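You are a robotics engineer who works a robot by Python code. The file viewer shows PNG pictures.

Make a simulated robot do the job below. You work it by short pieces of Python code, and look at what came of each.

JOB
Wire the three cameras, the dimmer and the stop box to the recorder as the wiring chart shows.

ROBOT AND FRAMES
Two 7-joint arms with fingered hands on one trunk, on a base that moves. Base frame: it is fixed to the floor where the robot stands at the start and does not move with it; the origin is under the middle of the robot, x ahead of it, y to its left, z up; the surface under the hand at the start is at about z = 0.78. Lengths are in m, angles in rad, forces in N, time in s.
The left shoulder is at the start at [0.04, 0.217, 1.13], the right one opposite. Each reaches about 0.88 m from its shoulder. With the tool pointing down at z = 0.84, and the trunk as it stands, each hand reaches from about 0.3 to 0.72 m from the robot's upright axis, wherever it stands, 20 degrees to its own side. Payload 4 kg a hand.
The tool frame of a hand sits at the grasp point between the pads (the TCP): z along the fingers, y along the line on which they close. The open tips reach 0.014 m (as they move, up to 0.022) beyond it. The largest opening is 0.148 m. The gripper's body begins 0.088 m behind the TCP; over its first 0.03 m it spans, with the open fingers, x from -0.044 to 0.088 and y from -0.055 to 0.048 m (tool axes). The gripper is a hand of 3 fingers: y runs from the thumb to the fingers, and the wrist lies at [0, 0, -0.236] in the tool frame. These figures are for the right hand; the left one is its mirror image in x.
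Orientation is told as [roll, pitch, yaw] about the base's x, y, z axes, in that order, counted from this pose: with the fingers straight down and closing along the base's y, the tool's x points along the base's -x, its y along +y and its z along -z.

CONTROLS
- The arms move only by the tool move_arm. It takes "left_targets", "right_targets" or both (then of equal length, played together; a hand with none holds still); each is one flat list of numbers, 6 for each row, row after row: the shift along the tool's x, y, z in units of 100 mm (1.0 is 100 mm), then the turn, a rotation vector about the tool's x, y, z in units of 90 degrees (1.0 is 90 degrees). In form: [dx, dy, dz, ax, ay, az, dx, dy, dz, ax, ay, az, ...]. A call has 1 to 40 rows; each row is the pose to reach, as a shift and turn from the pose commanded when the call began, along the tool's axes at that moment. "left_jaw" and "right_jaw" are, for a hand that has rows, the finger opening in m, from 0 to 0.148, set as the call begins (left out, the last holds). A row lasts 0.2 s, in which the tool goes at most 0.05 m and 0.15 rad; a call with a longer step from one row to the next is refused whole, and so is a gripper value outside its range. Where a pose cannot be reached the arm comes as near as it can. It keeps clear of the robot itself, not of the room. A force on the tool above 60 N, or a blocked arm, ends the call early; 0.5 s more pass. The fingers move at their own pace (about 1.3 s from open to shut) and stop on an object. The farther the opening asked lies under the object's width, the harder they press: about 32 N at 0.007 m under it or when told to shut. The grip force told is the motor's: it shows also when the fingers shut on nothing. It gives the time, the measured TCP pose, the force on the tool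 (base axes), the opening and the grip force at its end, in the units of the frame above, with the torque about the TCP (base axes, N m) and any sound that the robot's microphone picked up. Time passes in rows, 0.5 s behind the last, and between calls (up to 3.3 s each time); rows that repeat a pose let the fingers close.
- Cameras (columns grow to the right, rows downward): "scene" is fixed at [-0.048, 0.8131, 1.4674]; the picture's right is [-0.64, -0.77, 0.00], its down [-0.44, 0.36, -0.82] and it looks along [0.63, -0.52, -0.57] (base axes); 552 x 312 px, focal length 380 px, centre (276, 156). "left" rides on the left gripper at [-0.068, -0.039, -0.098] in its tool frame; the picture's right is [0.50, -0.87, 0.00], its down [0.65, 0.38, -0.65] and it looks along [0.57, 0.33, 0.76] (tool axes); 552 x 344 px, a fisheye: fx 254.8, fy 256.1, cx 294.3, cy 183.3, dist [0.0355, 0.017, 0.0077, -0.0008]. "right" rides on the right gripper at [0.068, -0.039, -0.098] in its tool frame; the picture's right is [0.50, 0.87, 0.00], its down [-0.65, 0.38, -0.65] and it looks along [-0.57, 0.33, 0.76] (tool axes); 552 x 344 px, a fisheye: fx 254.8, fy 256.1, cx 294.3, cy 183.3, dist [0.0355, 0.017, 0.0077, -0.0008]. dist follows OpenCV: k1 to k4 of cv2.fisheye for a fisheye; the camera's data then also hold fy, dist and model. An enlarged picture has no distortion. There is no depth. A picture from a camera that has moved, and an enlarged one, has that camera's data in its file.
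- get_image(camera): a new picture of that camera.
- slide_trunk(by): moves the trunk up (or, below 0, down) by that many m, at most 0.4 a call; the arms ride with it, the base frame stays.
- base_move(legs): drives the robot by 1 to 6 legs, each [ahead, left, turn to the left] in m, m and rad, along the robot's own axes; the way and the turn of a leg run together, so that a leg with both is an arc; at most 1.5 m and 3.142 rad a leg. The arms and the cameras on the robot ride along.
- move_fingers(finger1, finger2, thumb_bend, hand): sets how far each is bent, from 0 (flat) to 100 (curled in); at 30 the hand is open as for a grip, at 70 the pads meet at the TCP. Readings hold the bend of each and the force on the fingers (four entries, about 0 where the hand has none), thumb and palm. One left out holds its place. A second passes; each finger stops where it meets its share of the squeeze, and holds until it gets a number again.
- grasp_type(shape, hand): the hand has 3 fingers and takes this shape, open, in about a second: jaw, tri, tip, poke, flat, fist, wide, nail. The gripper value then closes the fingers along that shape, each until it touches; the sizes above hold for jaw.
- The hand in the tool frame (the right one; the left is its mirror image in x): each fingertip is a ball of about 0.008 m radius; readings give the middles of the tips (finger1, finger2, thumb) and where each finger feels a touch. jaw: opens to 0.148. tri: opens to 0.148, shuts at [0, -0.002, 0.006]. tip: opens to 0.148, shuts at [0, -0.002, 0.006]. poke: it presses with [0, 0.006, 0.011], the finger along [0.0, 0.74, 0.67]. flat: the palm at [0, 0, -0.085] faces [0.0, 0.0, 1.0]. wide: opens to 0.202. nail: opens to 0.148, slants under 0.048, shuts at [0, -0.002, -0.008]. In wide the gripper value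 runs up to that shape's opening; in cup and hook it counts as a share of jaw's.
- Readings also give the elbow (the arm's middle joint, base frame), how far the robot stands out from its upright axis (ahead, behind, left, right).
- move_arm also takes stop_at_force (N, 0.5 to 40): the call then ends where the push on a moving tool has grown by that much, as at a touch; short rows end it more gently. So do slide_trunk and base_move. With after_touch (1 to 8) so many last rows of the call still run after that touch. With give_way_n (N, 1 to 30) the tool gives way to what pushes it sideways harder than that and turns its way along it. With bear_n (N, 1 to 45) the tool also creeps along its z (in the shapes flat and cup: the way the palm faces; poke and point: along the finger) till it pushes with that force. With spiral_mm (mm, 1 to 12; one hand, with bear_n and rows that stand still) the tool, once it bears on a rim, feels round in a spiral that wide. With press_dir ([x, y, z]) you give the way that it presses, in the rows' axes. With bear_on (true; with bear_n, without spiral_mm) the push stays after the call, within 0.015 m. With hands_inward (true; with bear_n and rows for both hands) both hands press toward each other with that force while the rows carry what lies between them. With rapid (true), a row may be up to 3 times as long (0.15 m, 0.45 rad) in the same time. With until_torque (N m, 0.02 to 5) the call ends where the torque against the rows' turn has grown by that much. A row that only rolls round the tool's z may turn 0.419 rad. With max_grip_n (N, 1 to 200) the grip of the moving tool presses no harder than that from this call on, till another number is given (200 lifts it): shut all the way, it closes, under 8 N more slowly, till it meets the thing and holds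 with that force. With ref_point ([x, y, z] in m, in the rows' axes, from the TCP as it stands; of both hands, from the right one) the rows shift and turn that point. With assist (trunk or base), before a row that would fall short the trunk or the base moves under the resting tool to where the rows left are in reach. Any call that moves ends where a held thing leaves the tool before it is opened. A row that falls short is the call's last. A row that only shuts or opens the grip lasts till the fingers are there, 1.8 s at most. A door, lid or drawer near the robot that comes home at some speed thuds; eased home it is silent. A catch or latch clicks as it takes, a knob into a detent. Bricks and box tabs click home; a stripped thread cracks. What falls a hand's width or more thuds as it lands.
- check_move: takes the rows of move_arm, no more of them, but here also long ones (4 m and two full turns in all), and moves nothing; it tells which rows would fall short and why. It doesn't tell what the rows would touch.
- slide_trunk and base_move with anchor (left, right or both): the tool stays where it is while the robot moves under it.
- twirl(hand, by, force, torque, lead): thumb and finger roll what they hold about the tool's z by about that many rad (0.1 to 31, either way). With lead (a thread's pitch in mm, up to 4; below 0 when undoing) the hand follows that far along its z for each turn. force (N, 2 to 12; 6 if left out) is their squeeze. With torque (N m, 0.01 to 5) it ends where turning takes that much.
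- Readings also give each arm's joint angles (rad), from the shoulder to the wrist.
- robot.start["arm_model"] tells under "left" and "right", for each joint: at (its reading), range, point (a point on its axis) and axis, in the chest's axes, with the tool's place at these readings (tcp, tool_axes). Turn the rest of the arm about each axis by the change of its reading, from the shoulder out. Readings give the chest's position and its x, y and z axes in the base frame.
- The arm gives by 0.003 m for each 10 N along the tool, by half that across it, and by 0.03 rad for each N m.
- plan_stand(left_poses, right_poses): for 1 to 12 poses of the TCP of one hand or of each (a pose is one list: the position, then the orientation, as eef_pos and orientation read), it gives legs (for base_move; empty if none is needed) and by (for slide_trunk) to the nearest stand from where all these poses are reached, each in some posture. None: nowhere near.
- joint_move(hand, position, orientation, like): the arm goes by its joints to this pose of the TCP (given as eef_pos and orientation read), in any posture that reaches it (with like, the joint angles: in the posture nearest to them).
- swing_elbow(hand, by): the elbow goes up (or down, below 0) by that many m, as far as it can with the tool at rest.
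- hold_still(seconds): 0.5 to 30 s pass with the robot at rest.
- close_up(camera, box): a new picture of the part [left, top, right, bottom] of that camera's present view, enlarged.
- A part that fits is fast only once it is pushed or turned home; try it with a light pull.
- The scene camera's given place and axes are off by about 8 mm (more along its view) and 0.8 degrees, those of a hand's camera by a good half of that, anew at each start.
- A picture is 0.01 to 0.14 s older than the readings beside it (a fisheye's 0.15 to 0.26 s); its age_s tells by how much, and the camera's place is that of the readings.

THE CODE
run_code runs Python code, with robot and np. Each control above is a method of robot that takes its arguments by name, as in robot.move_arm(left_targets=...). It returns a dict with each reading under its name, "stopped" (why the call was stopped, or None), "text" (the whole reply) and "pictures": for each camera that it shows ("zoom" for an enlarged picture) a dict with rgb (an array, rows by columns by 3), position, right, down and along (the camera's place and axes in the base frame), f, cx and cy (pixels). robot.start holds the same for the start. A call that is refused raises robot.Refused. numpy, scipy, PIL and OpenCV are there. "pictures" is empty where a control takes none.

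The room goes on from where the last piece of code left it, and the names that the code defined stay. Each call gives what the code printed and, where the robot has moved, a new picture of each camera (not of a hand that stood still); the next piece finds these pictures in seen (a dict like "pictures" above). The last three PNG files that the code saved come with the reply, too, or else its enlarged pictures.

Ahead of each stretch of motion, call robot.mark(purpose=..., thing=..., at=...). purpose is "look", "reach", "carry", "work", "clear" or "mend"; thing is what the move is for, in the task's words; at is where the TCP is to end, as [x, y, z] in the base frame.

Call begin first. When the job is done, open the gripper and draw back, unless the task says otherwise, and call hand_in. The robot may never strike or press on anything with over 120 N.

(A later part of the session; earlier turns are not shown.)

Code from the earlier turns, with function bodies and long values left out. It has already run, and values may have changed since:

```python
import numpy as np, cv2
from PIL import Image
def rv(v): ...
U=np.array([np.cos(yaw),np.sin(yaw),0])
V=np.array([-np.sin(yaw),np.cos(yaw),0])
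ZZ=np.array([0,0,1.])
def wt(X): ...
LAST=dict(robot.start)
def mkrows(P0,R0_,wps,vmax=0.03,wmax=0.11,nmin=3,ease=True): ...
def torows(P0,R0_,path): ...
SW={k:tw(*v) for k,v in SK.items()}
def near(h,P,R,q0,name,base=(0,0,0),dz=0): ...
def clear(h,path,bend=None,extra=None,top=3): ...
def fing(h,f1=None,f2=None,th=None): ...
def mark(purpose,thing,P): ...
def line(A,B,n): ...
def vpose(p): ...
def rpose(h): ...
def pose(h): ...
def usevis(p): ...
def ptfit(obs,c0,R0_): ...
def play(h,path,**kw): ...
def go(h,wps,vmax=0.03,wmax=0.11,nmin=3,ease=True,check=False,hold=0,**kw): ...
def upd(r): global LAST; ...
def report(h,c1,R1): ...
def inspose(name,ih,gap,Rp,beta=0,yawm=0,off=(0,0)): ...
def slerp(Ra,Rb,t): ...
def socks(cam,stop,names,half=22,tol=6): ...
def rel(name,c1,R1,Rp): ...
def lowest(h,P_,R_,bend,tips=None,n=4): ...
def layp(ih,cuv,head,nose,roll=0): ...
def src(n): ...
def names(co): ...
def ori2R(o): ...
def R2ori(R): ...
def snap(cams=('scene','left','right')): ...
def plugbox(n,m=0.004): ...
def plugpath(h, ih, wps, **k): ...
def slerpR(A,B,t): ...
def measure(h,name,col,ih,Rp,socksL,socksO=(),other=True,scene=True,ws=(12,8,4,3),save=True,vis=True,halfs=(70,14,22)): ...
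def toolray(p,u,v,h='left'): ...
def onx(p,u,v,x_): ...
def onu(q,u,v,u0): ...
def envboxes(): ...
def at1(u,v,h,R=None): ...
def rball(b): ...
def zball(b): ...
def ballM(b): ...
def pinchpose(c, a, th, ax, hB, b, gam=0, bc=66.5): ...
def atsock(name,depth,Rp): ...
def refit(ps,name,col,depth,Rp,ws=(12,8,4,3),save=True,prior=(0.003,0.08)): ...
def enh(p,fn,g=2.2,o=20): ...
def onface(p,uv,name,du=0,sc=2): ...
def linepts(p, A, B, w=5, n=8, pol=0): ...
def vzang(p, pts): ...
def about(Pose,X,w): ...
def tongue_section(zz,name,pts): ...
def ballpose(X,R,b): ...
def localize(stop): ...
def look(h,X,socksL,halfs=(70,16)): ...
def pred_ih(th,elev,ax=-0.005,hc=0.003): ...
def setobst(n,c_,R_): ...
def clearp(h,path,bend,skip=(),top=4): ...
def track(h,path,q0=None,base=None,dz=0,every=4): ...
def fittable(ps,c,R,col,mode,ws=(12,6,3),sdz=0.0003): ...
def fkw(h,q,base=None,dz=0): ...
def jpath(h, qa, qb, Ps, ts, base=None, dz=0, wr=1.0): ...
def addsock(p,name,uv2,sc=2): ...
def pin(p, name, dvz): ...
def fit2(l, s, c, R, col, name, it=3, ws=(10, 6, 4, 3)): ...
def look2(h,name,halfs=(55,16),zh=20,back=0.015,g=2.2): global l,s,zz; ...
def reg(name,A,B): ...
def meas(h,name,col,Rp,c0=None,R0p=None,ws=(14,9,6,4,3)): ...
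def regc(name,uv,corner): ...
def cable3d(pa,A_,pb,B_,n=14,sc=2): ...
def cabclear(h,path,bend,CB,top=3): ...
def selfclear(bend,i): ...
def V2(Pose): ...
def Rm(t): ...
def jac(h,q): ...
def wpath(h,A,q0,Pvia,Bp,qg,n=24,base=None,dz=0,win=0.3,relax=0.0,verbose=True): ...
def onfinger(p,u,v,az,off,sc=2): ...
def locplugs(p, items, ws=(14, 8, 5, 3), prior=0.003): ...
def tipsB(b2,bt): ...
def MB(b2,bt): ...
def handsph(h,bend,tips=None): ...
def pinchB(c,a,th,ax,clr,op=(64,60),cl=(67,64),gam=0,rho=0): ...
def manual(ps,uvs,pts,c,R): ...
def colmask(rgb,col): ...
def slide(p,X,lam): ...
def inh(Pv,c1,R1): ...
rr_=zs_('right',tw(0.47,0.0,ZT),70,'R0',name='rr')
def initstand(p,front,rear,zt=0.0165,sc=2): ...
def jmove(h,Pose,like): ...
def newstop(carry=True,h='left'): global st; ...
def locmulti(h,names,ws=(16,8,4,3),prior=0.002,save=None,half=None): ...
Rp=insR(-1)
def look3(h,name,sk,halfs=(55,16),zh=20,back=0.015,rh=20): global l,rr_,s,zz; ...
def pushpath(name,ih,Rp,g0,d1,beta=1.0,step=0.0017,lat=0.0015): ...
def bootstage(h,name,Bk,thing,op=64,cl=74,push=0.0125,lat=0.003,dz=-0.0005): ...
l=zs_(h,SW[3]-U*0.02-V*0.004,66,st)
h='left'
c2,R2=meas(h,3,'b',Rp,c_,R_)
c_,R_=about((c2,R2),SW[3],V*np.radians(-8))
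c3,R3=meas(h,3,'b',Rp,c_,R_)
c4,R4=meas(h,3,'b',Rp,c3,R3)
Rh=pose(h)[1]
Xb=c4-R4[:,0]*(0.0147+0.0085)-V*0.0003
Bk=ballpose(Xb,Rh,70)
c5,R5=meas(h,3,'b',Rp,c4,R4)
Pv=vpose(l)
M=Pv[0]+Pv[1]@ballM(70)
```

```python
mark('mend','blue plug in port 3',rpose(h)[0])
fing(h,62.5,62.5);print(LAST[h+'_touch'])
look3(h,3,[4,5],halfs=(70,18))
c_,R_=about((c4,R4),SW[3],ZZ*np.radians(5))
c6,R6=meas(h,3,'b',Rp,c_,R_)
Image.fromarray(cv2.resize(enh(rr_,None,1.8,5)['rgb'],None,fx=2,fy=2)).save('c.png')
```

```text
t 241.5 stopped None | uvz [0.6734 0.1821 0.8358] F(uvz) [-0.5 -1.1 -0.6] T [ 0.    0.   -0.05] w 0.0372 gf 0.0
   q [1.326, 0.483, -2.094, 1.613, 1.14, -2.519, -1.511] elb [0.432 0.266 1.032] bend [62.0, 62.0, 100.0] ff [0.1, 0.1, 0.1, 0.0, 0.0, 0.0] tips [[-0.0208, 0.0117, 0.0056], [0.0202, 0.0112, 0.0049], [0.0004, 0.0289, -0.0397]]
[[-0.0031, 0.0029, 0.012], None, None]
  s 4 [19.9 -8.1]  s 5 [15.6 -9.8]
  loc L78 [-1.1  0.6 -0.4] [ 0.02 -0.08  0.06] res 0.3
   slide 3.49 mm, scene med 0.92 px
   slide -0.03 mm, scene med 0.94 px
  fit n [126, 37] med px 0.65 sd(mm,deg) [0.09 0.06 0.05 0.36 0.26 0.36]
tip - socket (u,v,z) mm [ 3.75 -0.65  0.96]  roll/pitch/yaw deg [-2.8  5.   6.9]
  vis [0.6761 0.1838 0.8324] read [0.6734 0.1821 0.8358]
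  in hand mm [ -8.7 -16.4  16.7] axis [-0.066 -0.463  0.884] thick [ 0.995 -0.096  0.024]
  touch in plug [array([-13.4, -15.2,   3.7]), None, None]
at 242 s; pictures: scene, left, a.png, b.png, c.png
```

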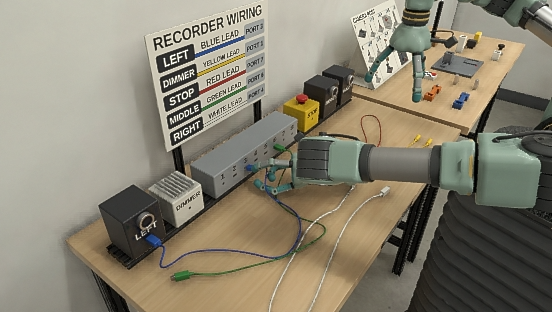

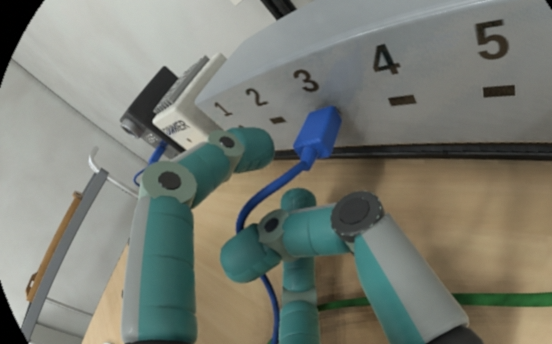

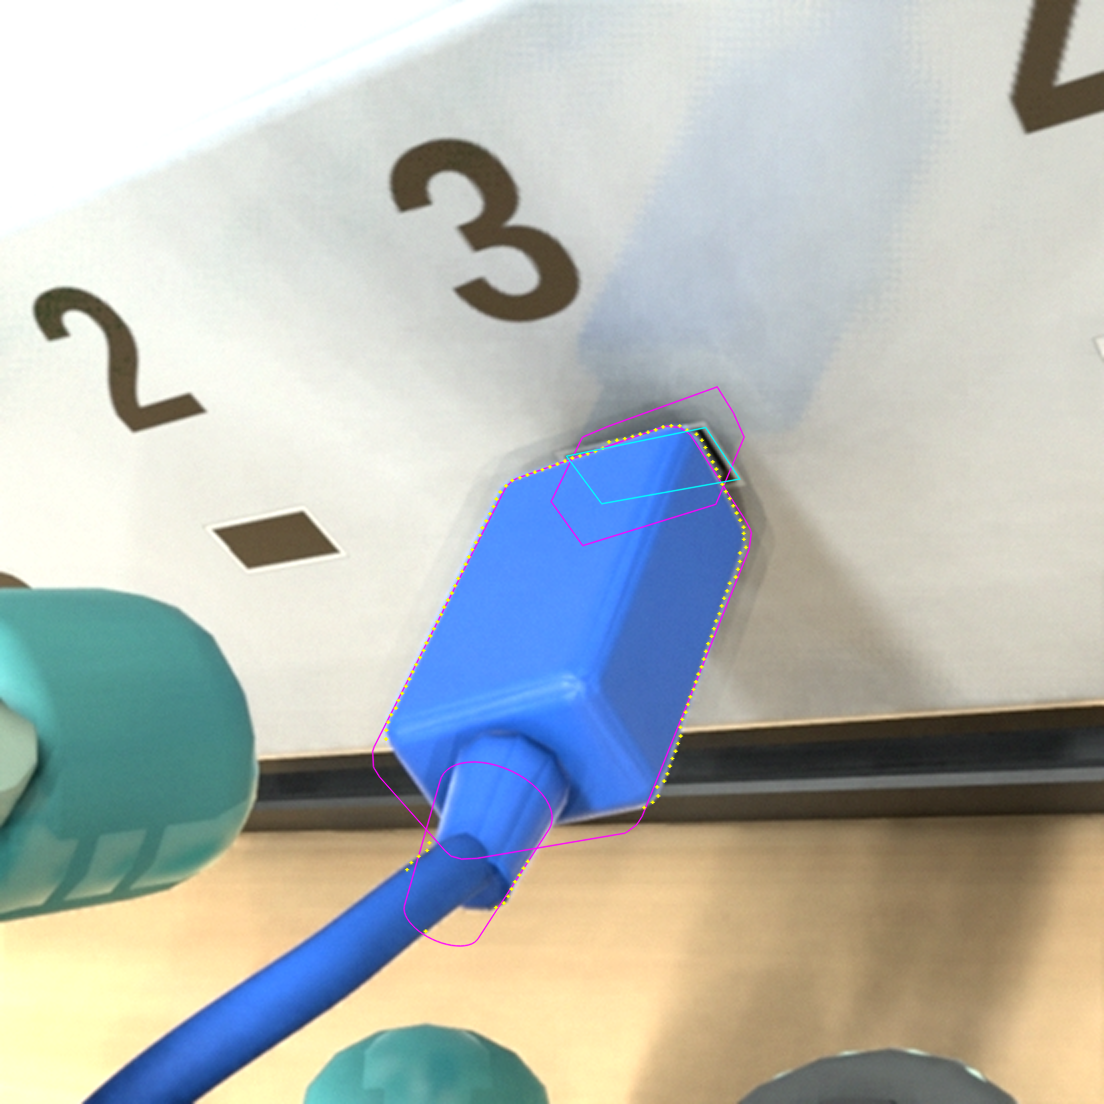

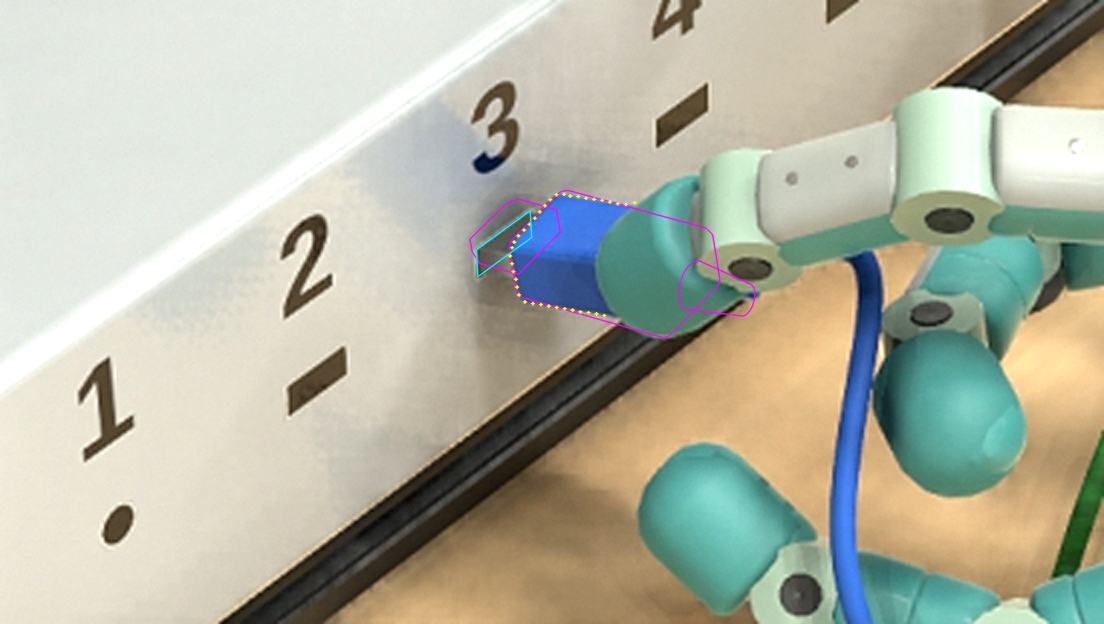

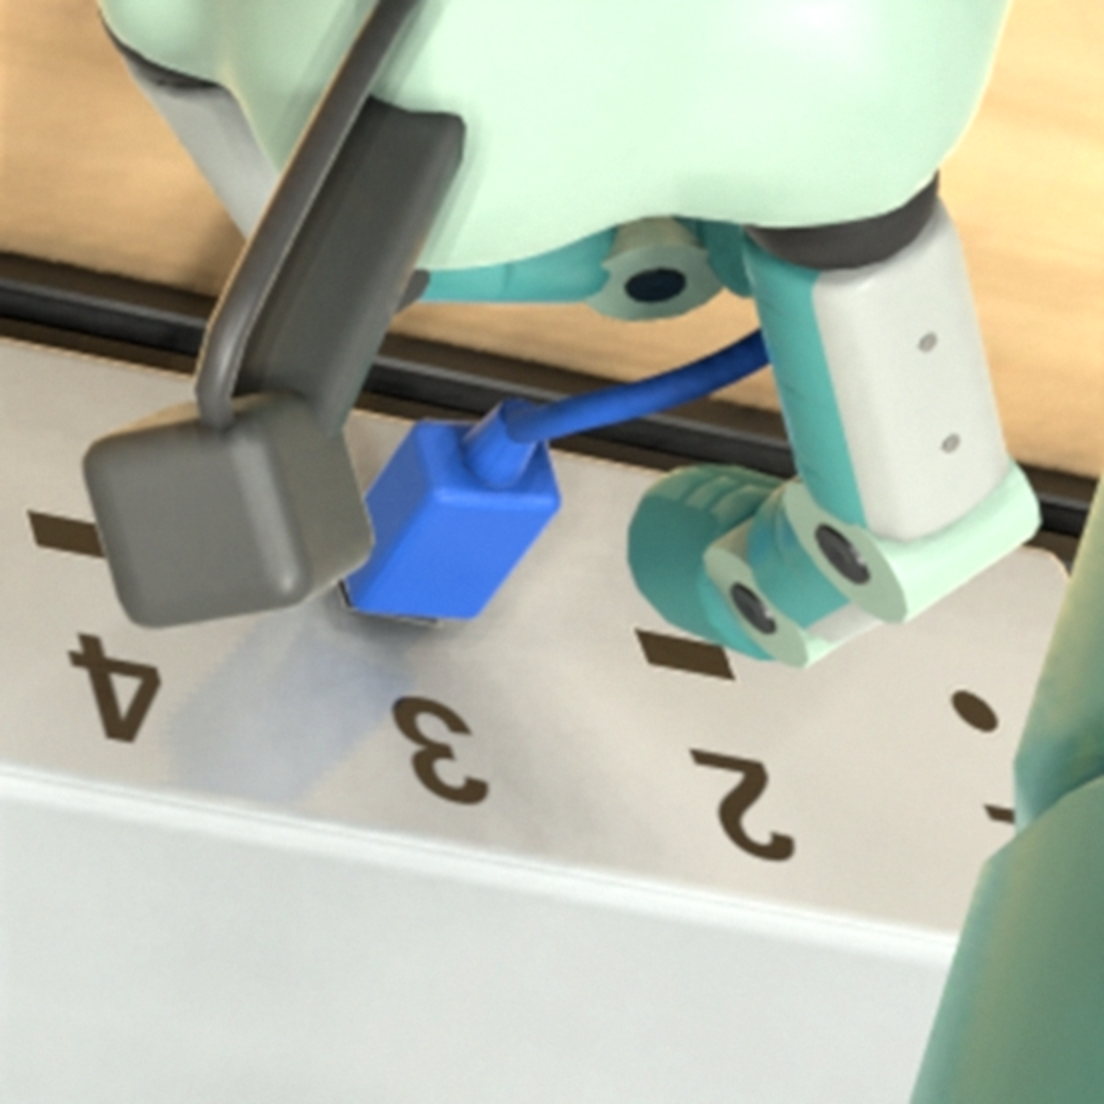

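```python
c6,R6=meas(h,3,'b',Rp,c5,R5,ws=(9,6,4,3))
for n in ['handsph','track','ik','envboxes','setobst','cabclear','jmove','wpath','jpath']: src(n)
def axR(pit=8,yw=0,roll=0,h='left'):
    # tool z along U, pitched down; thumb on the right for the left hand
    z=U;y=V*(1 if h=='left' else -1);R=np.stack([np.cross(y,z),y,z],1)
    return rv(ZZ*np.radians(yw))@rv(V*np.radians(pit))@rv(U*np.radians(roll))@R
q0=np.array(LAST[h+'_joint angles'])
for pit,yw in((8,10),(8,0),(12,5)):
    Ra=axR(pit,yw);P=SW[3]-U*0.034
    near(h,P,Ra,q0,'ax%d,%d'%(pit,yw));near(h,P-U*0.05,Ra,q0,' back')
    clear(h,[(P,Ra)],[60,60,60])
```

```text
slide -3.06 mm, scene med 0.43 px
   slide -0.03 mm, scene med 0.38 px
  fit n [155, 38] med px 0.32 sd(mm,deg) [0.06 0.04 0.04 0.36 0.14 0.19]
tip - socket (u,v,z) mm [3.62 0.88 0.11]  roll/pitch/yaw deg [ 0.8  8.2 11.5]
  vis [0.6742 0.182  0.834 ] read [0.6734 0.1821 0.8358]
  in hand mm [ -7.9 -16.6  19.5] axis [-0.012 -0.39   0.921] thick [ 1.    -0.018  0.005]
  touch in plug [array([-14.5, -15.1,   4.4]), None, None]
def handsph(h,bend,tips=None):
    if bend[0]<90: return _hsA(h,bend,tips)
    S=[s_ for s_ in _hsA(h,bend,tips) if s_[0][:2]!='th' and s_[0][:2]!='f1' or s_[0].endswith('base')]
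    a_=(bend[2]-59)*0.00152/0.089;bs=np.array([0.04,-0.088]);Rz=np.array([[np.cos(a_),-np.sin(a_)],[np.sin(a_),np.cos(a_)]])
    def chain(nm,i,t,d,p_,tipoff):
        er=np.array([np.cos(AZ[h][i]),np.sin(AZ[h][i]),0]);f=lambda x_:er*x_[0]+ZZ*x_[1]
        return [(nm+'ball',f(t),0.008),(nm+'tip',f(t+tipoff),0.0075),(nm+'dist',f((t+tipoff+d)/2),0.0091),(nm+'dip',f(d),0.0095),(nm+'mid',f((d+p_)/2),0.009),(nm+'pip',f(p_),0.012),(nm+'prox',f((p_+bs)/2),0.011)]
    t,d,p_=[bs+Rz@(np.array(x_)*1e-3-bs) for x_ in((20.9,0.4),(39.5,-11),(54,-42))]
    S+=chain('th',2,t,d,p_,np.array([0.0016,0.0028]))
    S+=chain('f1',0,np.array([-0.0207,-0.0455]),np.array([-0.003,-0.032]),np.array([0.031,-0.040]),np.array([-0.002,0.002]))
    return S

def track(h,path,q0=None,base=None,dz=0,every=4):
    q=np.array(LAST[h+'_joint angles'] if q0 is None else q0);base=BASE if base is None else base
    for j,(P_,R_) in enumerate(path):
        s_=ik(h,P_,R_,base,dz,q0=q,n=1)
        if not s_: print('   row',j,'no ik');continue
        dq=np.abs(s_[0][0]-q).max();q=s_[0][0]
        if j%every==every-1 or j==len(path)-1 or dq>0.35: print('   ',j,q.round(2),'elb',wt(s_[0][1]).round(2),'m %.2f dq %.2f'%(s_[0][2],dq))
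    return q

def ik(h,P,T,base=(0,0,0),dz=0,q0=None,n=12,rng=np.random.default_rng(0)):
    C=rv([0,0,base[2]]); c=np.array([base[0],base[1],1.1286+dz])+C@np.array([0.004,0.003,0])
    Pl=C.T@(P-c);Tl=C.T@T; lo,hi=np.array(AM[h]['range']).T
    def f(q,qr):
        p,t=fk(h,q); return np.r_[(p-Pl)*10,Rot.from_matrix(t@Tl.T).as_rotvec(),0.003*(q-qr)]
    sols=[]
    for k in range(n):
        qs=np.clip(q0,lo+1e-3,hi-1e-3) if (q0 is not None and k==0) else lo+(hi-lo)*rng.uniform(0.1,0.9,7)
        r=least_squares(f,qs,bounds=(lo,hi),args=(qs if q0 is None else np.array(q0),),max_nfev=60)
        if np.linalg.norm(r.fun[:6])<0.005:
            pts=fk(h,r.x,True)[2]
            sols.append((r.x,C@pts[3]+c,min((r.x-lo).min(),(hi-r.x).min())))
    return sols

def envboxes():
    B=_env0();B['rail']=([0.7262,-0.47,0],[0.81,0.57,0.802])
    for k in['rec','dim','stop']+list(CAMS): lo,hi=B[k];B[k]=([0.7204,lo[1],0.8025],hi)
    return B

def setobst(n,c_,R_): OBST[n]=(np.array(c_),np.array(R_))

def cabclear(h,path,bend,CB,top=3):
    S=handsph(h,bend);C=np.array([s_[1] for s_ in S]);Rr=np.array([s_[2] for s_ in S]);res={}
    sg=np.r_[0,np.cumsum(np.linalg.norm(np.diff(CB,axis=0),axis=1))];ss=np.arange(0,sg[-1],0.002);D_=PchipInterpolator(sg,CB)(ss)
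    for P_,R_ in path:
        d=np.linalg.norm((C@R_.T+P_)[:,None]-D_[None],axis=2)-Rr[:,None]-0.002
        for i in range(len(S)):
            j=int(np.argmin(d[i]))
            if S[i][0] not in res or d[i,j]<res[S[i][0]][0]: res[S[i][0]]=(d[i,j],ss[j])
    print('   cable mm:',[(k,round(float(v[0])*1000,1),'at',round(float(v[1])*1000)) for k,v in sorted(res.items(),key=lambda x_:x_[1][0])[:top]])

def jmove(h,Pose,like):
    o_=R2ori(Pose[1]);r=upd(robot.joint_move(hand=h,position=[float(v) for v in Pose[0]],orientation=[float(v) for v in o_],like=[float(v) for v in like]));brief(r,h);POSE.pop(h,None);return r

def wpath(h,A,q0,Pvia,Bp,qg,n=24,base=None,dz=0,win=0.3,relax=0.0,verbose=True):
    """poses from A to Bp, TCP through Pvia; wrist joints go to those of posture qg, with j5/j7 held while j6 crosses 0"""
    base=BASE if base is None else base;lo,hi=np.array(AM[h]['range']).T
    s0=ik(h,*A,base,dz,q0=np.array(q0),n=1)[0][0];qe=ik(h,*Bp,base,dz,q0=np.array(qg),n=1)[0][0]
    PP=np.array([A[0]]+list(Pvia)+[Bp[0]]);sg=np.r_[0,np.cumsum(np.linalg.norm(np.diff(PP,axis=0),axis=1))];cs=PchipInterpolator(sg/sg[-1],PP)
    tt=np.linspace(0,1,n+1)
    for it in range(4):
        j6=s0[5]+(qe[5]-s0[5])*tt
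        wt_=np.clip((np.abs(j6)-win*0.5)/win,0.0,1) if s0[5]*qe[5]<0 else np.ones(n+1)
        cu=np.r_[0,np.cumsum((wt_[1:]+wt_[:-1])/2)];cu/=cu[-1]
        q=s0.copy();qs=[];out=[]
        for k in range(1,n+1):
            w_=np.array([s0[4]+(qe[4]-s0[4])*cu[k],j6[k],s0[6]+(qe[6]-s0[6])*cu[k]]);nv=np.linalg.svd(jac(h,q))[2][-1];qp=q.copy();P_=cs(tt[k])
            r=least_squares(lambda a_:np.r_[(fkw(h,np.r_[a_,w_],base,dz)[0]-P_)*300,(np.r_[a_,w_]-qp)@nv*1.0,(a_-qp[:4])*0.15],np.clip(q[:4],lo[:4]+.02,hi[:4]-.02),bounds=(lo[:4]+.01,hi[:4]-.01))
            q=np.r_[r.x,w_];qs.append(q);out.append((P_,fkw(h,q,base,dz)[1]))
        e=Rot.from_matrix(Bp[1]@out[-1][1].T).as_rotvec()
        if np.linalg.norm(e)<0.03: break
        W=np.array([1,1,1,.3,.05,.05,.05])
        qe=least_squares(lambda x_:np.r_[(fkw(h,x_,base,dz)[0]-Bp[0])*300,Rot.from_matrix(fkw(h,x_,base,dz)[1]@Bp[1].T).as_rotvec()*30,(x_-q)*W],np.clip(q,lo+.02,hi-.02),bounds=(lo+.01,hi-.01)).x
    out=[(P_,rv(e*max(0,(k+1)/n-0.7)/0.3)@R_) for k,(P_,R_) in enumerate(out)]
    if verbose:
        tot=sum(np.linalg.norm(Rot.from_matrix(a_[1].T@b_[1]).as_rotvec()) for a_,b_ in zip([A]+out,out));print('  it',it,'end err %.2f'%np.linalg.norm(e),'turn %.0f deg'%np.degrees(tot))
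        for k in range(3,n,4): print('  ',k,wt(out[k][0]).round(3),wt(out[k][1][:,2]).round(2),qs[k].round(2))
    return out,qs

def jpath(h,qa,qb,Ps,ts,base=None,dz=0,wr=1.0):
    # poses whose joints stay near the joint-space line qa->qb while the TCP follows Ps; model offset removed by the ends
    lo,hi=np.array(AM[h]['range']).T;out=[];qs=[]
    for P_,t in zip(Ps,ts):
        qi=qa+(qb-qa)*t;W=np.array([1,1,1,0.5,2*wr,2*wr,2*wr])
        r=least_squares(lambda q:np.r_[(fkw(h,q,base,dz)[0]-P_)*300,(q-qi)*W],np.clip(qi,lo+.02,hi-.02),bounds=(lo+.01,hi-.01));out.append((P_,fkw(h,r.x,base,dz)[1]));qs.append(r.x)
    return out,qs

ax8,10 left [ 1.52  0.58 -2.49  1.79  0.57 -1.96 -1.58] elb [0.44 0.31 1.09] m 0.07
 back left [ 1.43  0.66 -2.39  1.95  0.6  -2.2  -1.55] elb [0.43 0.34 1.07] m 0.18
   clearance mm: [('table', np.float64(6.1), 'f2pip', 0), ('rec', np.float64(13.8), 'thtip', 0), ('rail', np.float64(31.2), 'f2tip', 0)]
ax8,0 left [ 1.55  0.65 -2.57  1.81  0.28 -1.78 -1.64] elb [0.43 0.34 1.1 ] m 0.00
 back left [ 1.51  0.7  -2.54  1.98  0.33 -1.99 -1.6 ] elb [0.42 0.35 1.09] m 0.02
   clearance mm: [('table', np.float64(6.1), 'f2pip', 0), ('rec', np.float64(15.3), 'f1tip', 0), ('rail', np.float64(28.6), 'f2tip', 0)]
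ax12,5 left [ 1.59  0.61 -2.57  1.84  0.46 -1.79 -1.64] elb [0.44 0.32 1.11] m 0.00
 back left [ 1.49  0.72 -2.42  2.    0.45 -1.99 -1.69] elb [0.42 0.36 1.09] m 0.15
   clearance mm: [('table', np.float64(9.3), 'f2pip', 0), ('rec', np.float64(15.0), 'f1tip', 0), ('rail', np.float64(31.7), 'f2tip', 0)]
at 242 s; pictures: a.png, b.png
```

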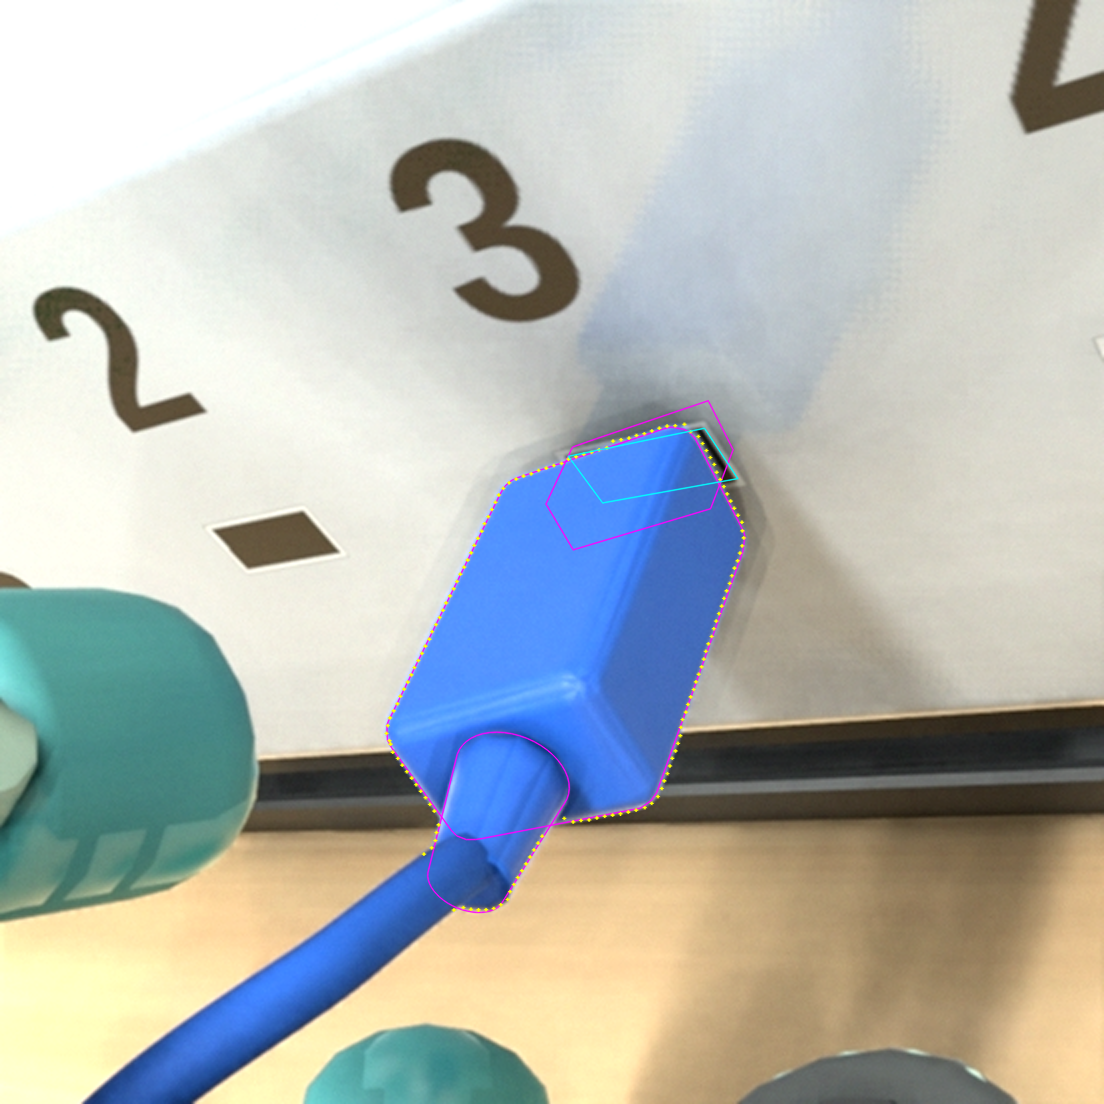

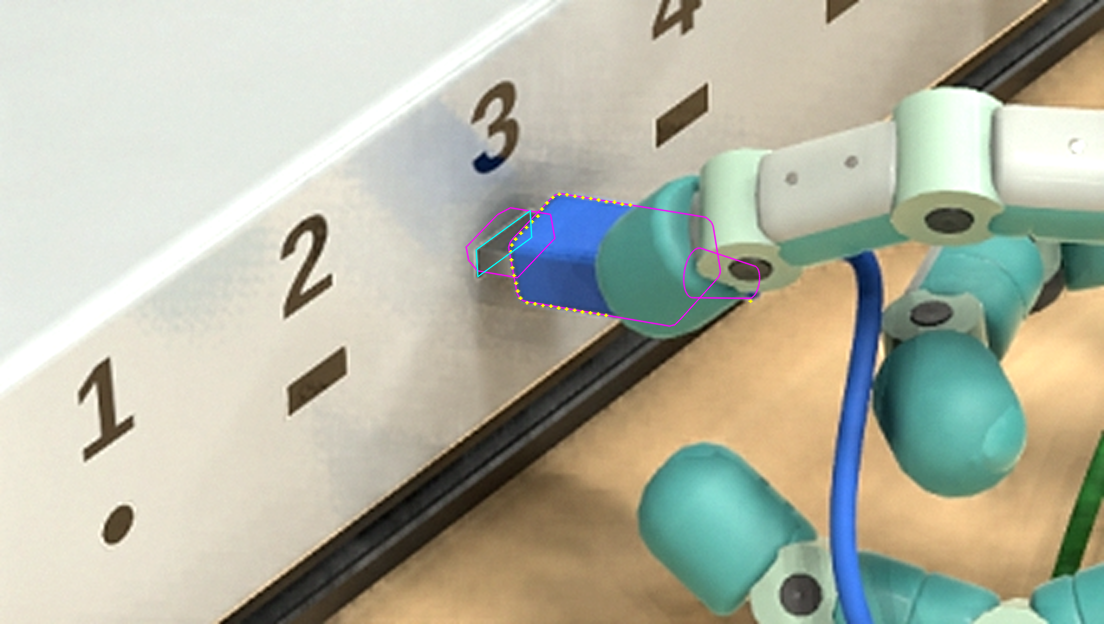

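```python
usevis(l)
setobst('b2',c6,R6)
Ra=axR(13,15)
def tripose(c,R,Ra,xs=-0.009,y0=0.0007):
    return c+R[:,0]*xs-Ra@np.array([0,y0,0.006]),Ra
G=tripose(c6,R6,Ra)
P0,R0_=pose(h)
B1=(G[0]-Ra[:,2]*0.052+ZZ*0.004,slerpR(R0_,Ra,0.6) if callable(slerpR) else Ra)
print(wt(P0),wt(G[0]),wt(B1[0]))
A=(P0-U*0.018+ZZ*0.003,slerpR(R0_,Ra,0.2))
path=go(h,[A,B1],vmax=0.014,wmax=0.07,check=True)
clearp(h,path,[62,62,100]);track(h,path)
```

```text
visual-read tcp mm [ 0.7 -0.1 -1.8] [-0.14  0.07  0.01]
[0.6742 0.182  0.834 ] [0.6863 0.1753 0.8404] [0.6374 0.1622 0.8561]
5 rows: every row is in reach
left fingertips at the last pose, as now bent (base frame): [[0.583, 0.318, 0.877], [0.576, 0.316, 0.837], [0.534, 0.305, 0.866]]
   plugs mm: [('b2', 12.6, 'f1ball', 0), ('w1', 21.9, 'wrist', 0), ('w2', 57.4, 'wrist', 1), ('in6', 66.5, 'thbase', 0)]
   clearance mm: [('table', np.float64(9.9), 'f2pip', 0), ('rec', np.float64(41.8), 'f1tip', 0), ('rail', np.float64(55.7), 'f2tip', 0)]
    3 [ 1.37  0.57 -2.13  1.88  1.06 -2.5  -1.5 ] elb [0.43 0.3  1.05] m 0.36 dq 0.07
    4 [ 1.39  0.58 -2.14  1.91  1.05 -2.49 -1.51] elb [0.43 0.3  1.06] m 0.37 dq 0.03
at 242 s; pictures: scene
```

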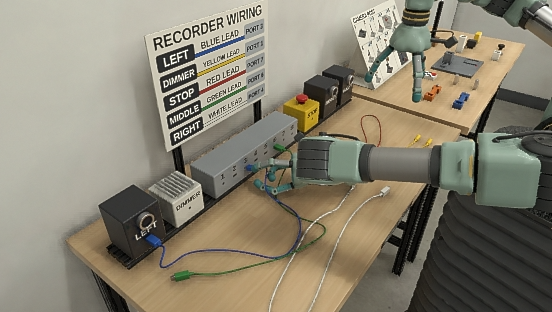

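```python
mark('mend','blue plug in port 3: regrip from behind',G[0])
r=play(h,path)
look3(h,3,[4,5],halfs=(90,30),back=0.04)
c7,R7=meas(h,3,'b',Rp,c6,R6,ws=(9,6,4,3))
```

```text
t 243.9 stopped None | uvz [0.6348 0.1601 0.858 ] F(uvz) [-0.2  0.3 -0.3] T [0.01 0.01 0.  ] w 0.0369 gf 0.0
   q [1.375, 0.59, -2.108, 1.939, 1.072, -2.557, -1.485] elb [0.434 0.307 1.051] bend [62.0, 62.0, 100.0] ff [0.0, 0.2, 0.0, 0.0, 0.1, 0.1] tips [[-0.0208, 0.0117, 0.0056], [0.0202, 0.0112, 0.0049], [-0.0006, 0.0297, -0.0386]]
   > left joints allow a turn about the tool's z of: [1.745, -6.283]
   err mm(uvz) [-1.8 -2.1  0.2] deg [-0.19 -0.15 -0.07] rows 5
  s 4 [ 10.1 -19.8]  s 5 [ 17.6 -26.2]
  loc L79 [-0.2  0.8  1. ] [-0.1  -0.1   0.07] res 0.2
   slide 0.07 mm, scene med 0.47 px
  fit n [79, 44] med px 0.19 sd(mm,deg) [0.12 0.05 0.07 0.55 0.23 0.2 ]
tip - socket (u,v,z) mm [3.54 0.88 0.61]  roll/pitch/yaw deg [ 0.4  6.8 11.8]
  vis [0.6357 0.1619 0.8571] read [0.6348 0.1601 0.858 ]
  in hand mm [ 6.3 -9.8 68.7] axis [-0.074 -0.192  0.979] thick [ 0.997 -0.003  0.075]
  touch in plug [array([-57.2,  -1.7, -13.7]), None, None]
at 244 s; pictures: scene, left, a.png, b.png
```

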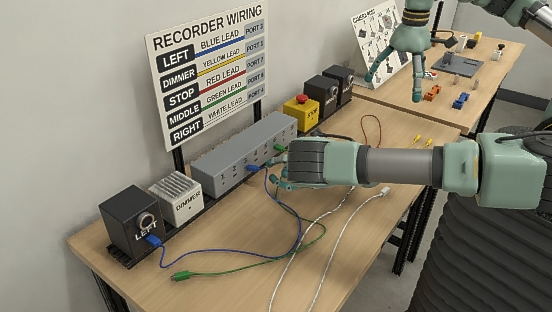

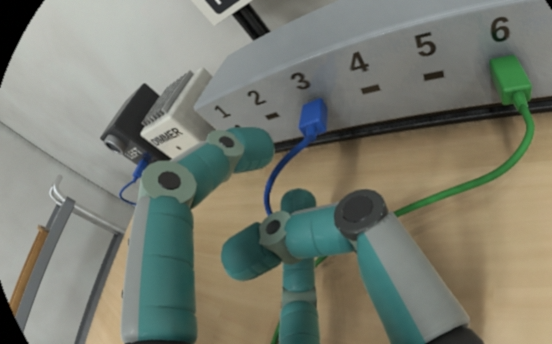

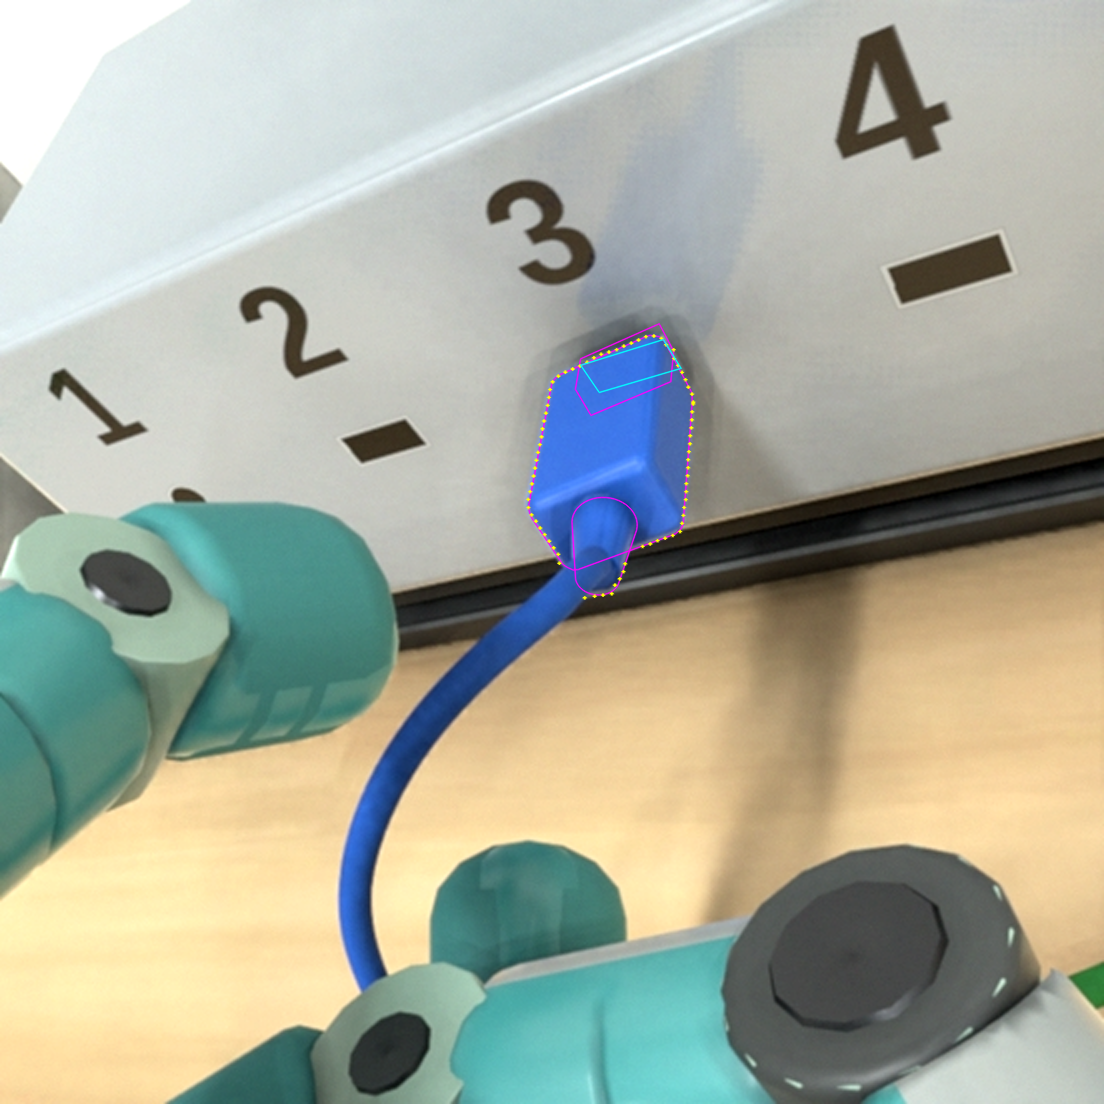

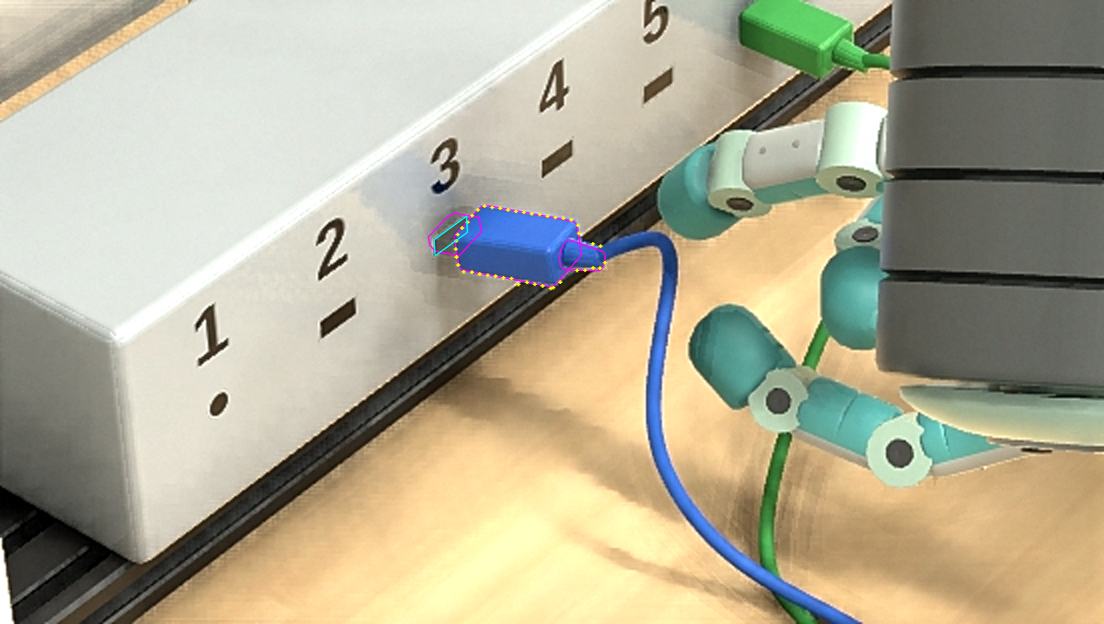

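```python
usevis(l)
setobst('b2',c7,R7)
Ra=axR(12,15)
G=tripose(c7,R7,Ra)
P0,R0_=pose(h)
B2=(G[0]-Ra[:,2]*0.048+ZZ*0.002,Ra)
path=line((P0,R0_),B2,6)+mkrows(B2[0],B2[1],[G],vmax=0.012)
print(robot.check_move(left_targets=torows(P0,R0_,path))['text'])
clearp(h,path,[60,60,60])
r=play(h,path,left_jaw=0.036)
look3(h,3,[4,5],halfs=(70,20),back=0.025)
c8,R8=meas(h,3,'b',Rp,c7,R7,ws=(9,6,4,3))
```

```text
visual-read tcp mm [ 0.9  1.7 -0.9] [-0.13  0.05  0.02]
every row is in reach
left fingertips at the last pose, as now bent (base frame): [[0.631, 0.343, 0.859], [0.624, 0.34, 0.82], [0.581, 0.337, 0.848]]
   plugs mm: [('b2', 8.7, 'f2ball', 9), ('in6', 51.7, 'thpip', 10), ('w1', 72.7, 'wrist', 0), ('w2', 75.0, 'wrist', 0)]
   clearance mm: [('rec', np.float64(11.7), 'thtip', 10), ('table', np.float64(15.1), 'f2pip', 10), ('rail', np.float64(35.5), 'f2tip', 10)]
t 246.6 stopped None | uvz [0.6849 0.1734 0.8389] F(uvz) [ 0.   0.1 -0.2] T [-0.   -0.02 -0.01] w 0.0354 gf 0.1
   q [1.417, 0.658, -2.19, 1.815, 0.616, -1.995, -1.803] elb [0.426 0.33  1.068] bend [60.0, 60.0, 61.0] ff [0.0, 0.1, 0.0, 0.0, 0.0, 0.0] tips [[-0.023, 0.0134, 0.0064], [0.0224, 0.0125, 0.0058], [0.0004, -0.0262, 0.0063]]
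   > left joints allow a turn about the tool's z of: [1.396, -6.283]
   err mm(uvz) [-0.3 -0.  -2. ] deg [0.2  0.3  0.17] rows 11
  s 4 [ 10.1 -25.2]  s 5 [  0.2 -26.9]
  loc L80 [-0.9  1.8 -1.3] [-0.05 -0.04  0.05] res 0.5
   slide 1.16 mm, scene med 0.69 px
   slide 0.02 mm, scene med 0.58 px
  fit n [151, 49] med px 0.37 sd(mm,deg) [0.07 0.03 0.05 0.47 0.17 0.16]
tip - socket (u,v,z) mm [ 3.63  0.95 -0.22]  roll/pitch/yaw deg [-1.2  8.6 12.5]
  vis [0.6848 0.1749 0.8378] read [0.6849 0.1734 0.8389]
  in hand mm [-3.3  0.1 16. ] axis [-0.063 -0.037  0.997] thick [ 0.998 -0.     0.063]
  touch in plug [array([-4.1, -2.7, -0. ]), None, None]
at 247 s; pictures: scene, left, a.png, b.png
```

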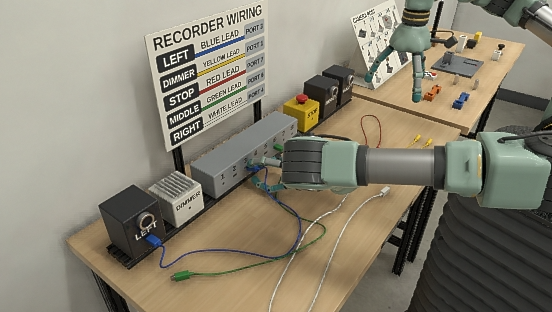

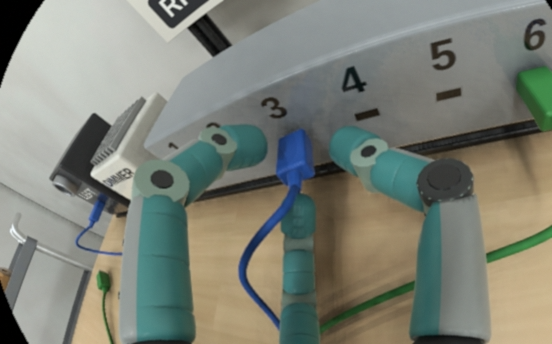

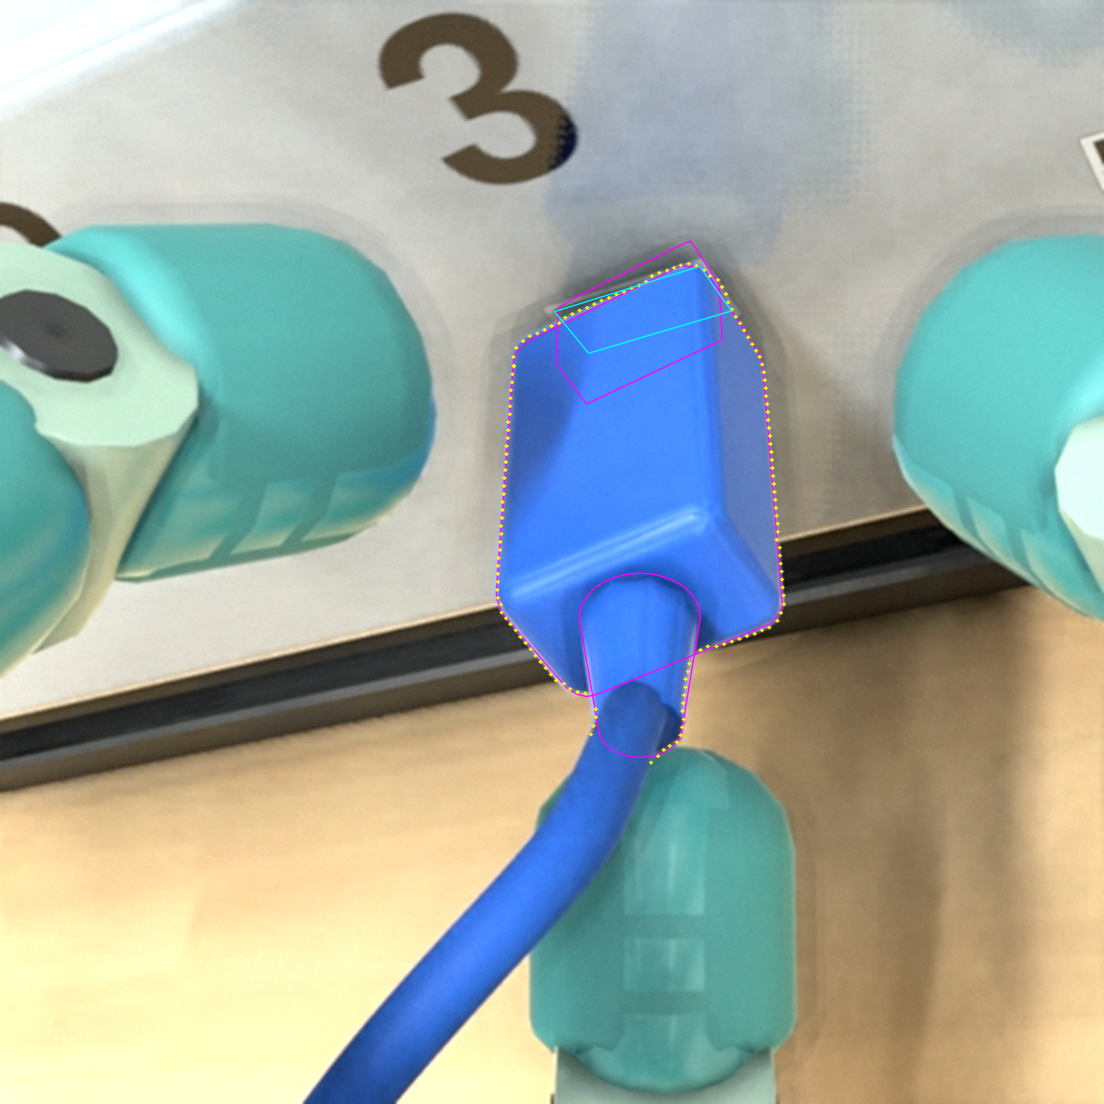

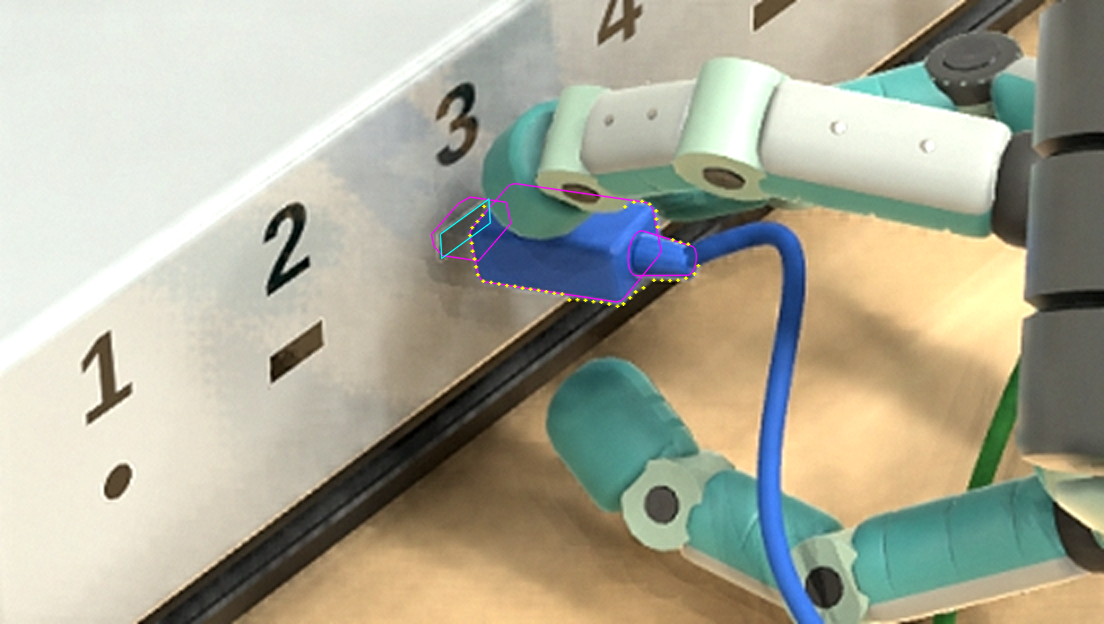

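```python
usevis(l)
r=play(h,[pose(h)],left_jaw=0.006,max_grip_n=26);print(LAST[h+'_touch'])
look3(h,3,[4,5],halfs=(70,20),back=0.025)
c9,R9=meas(h,3,'b',Rp,*about((c8,R8),SW[3],V*np.radians(-3)),ws=(12,9,6,4,3))
```

```text
visual-read tcp mm [-0.1  1.4 -1.1] [ 0.04  0.02 -0.03]
t 247.8 stopped None | uvz [0.6879 0.1721 0.8397] F(uvz) [2.6 0.  1.4] T [ 0.04 -0.04  0.01] w 0.0136 gf 23.4
   q [1.419, 0.658, -2.192, 1.813, 0.614, -1.995, -1.803] elb [0.427 0.327 1.071] bend [69.0, 69.0, 67.0] ff [16.4, 15.4, 0.1, 0.0, 14.5, 0.0] tips [[-0.0108, 0.0053, 0.0036], [0.0105, 0.0051, 0.0042], [0.0006, -0.0112, 0.0039]]
   > left joints allow a turn about the tool's z of: [1.396, -6.283]
   err mm(uvz) [ 3.  -1.3  0.8] deg [-0.11 -0.17 -0.03] rows 1
[[-0.0061, 0.0044, 0.0052], [0.0049, 0.0057, 0.0042], [0.0003, -0.0063, 0.0036]]
  s 4 [ 6.6 -5.1]  s 5 [11.1 -7.5]
  loc L81 [-0.2  0.2  0.4] [-0.02 -0.04  0.02] res 0.1
   slide 4.35 mm, scene med 1.24 px
   slide 0.16 mm, scene med 1.16 px
  fit n [85, 50] med px 0.51 sd(mm,deg) [0.08 0.04 0.06 0.47 0.18 0.13]
tip - socket (u,v,z) mm [ 4.06  1.42 -0.55]  roll/pitch/yaw deg [ 2.2  7.7 11. ]
  vis [0.6901 0.1764 0.8355] read [0.6879 0.1721 0.8397]
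  in hand mm [-3.7  0.7 10.8] axis [-0.082 -0.058  0.995] thick [0.995 0.058 0.085]
  touch in plug [array([-5.6, -3.5, -2.7]), array([-7.5, -4.1,  8.3]), array([-7. ,  7.6,  2.9])]
at 248 s; pictures: scene, left, a.png, b.png
```

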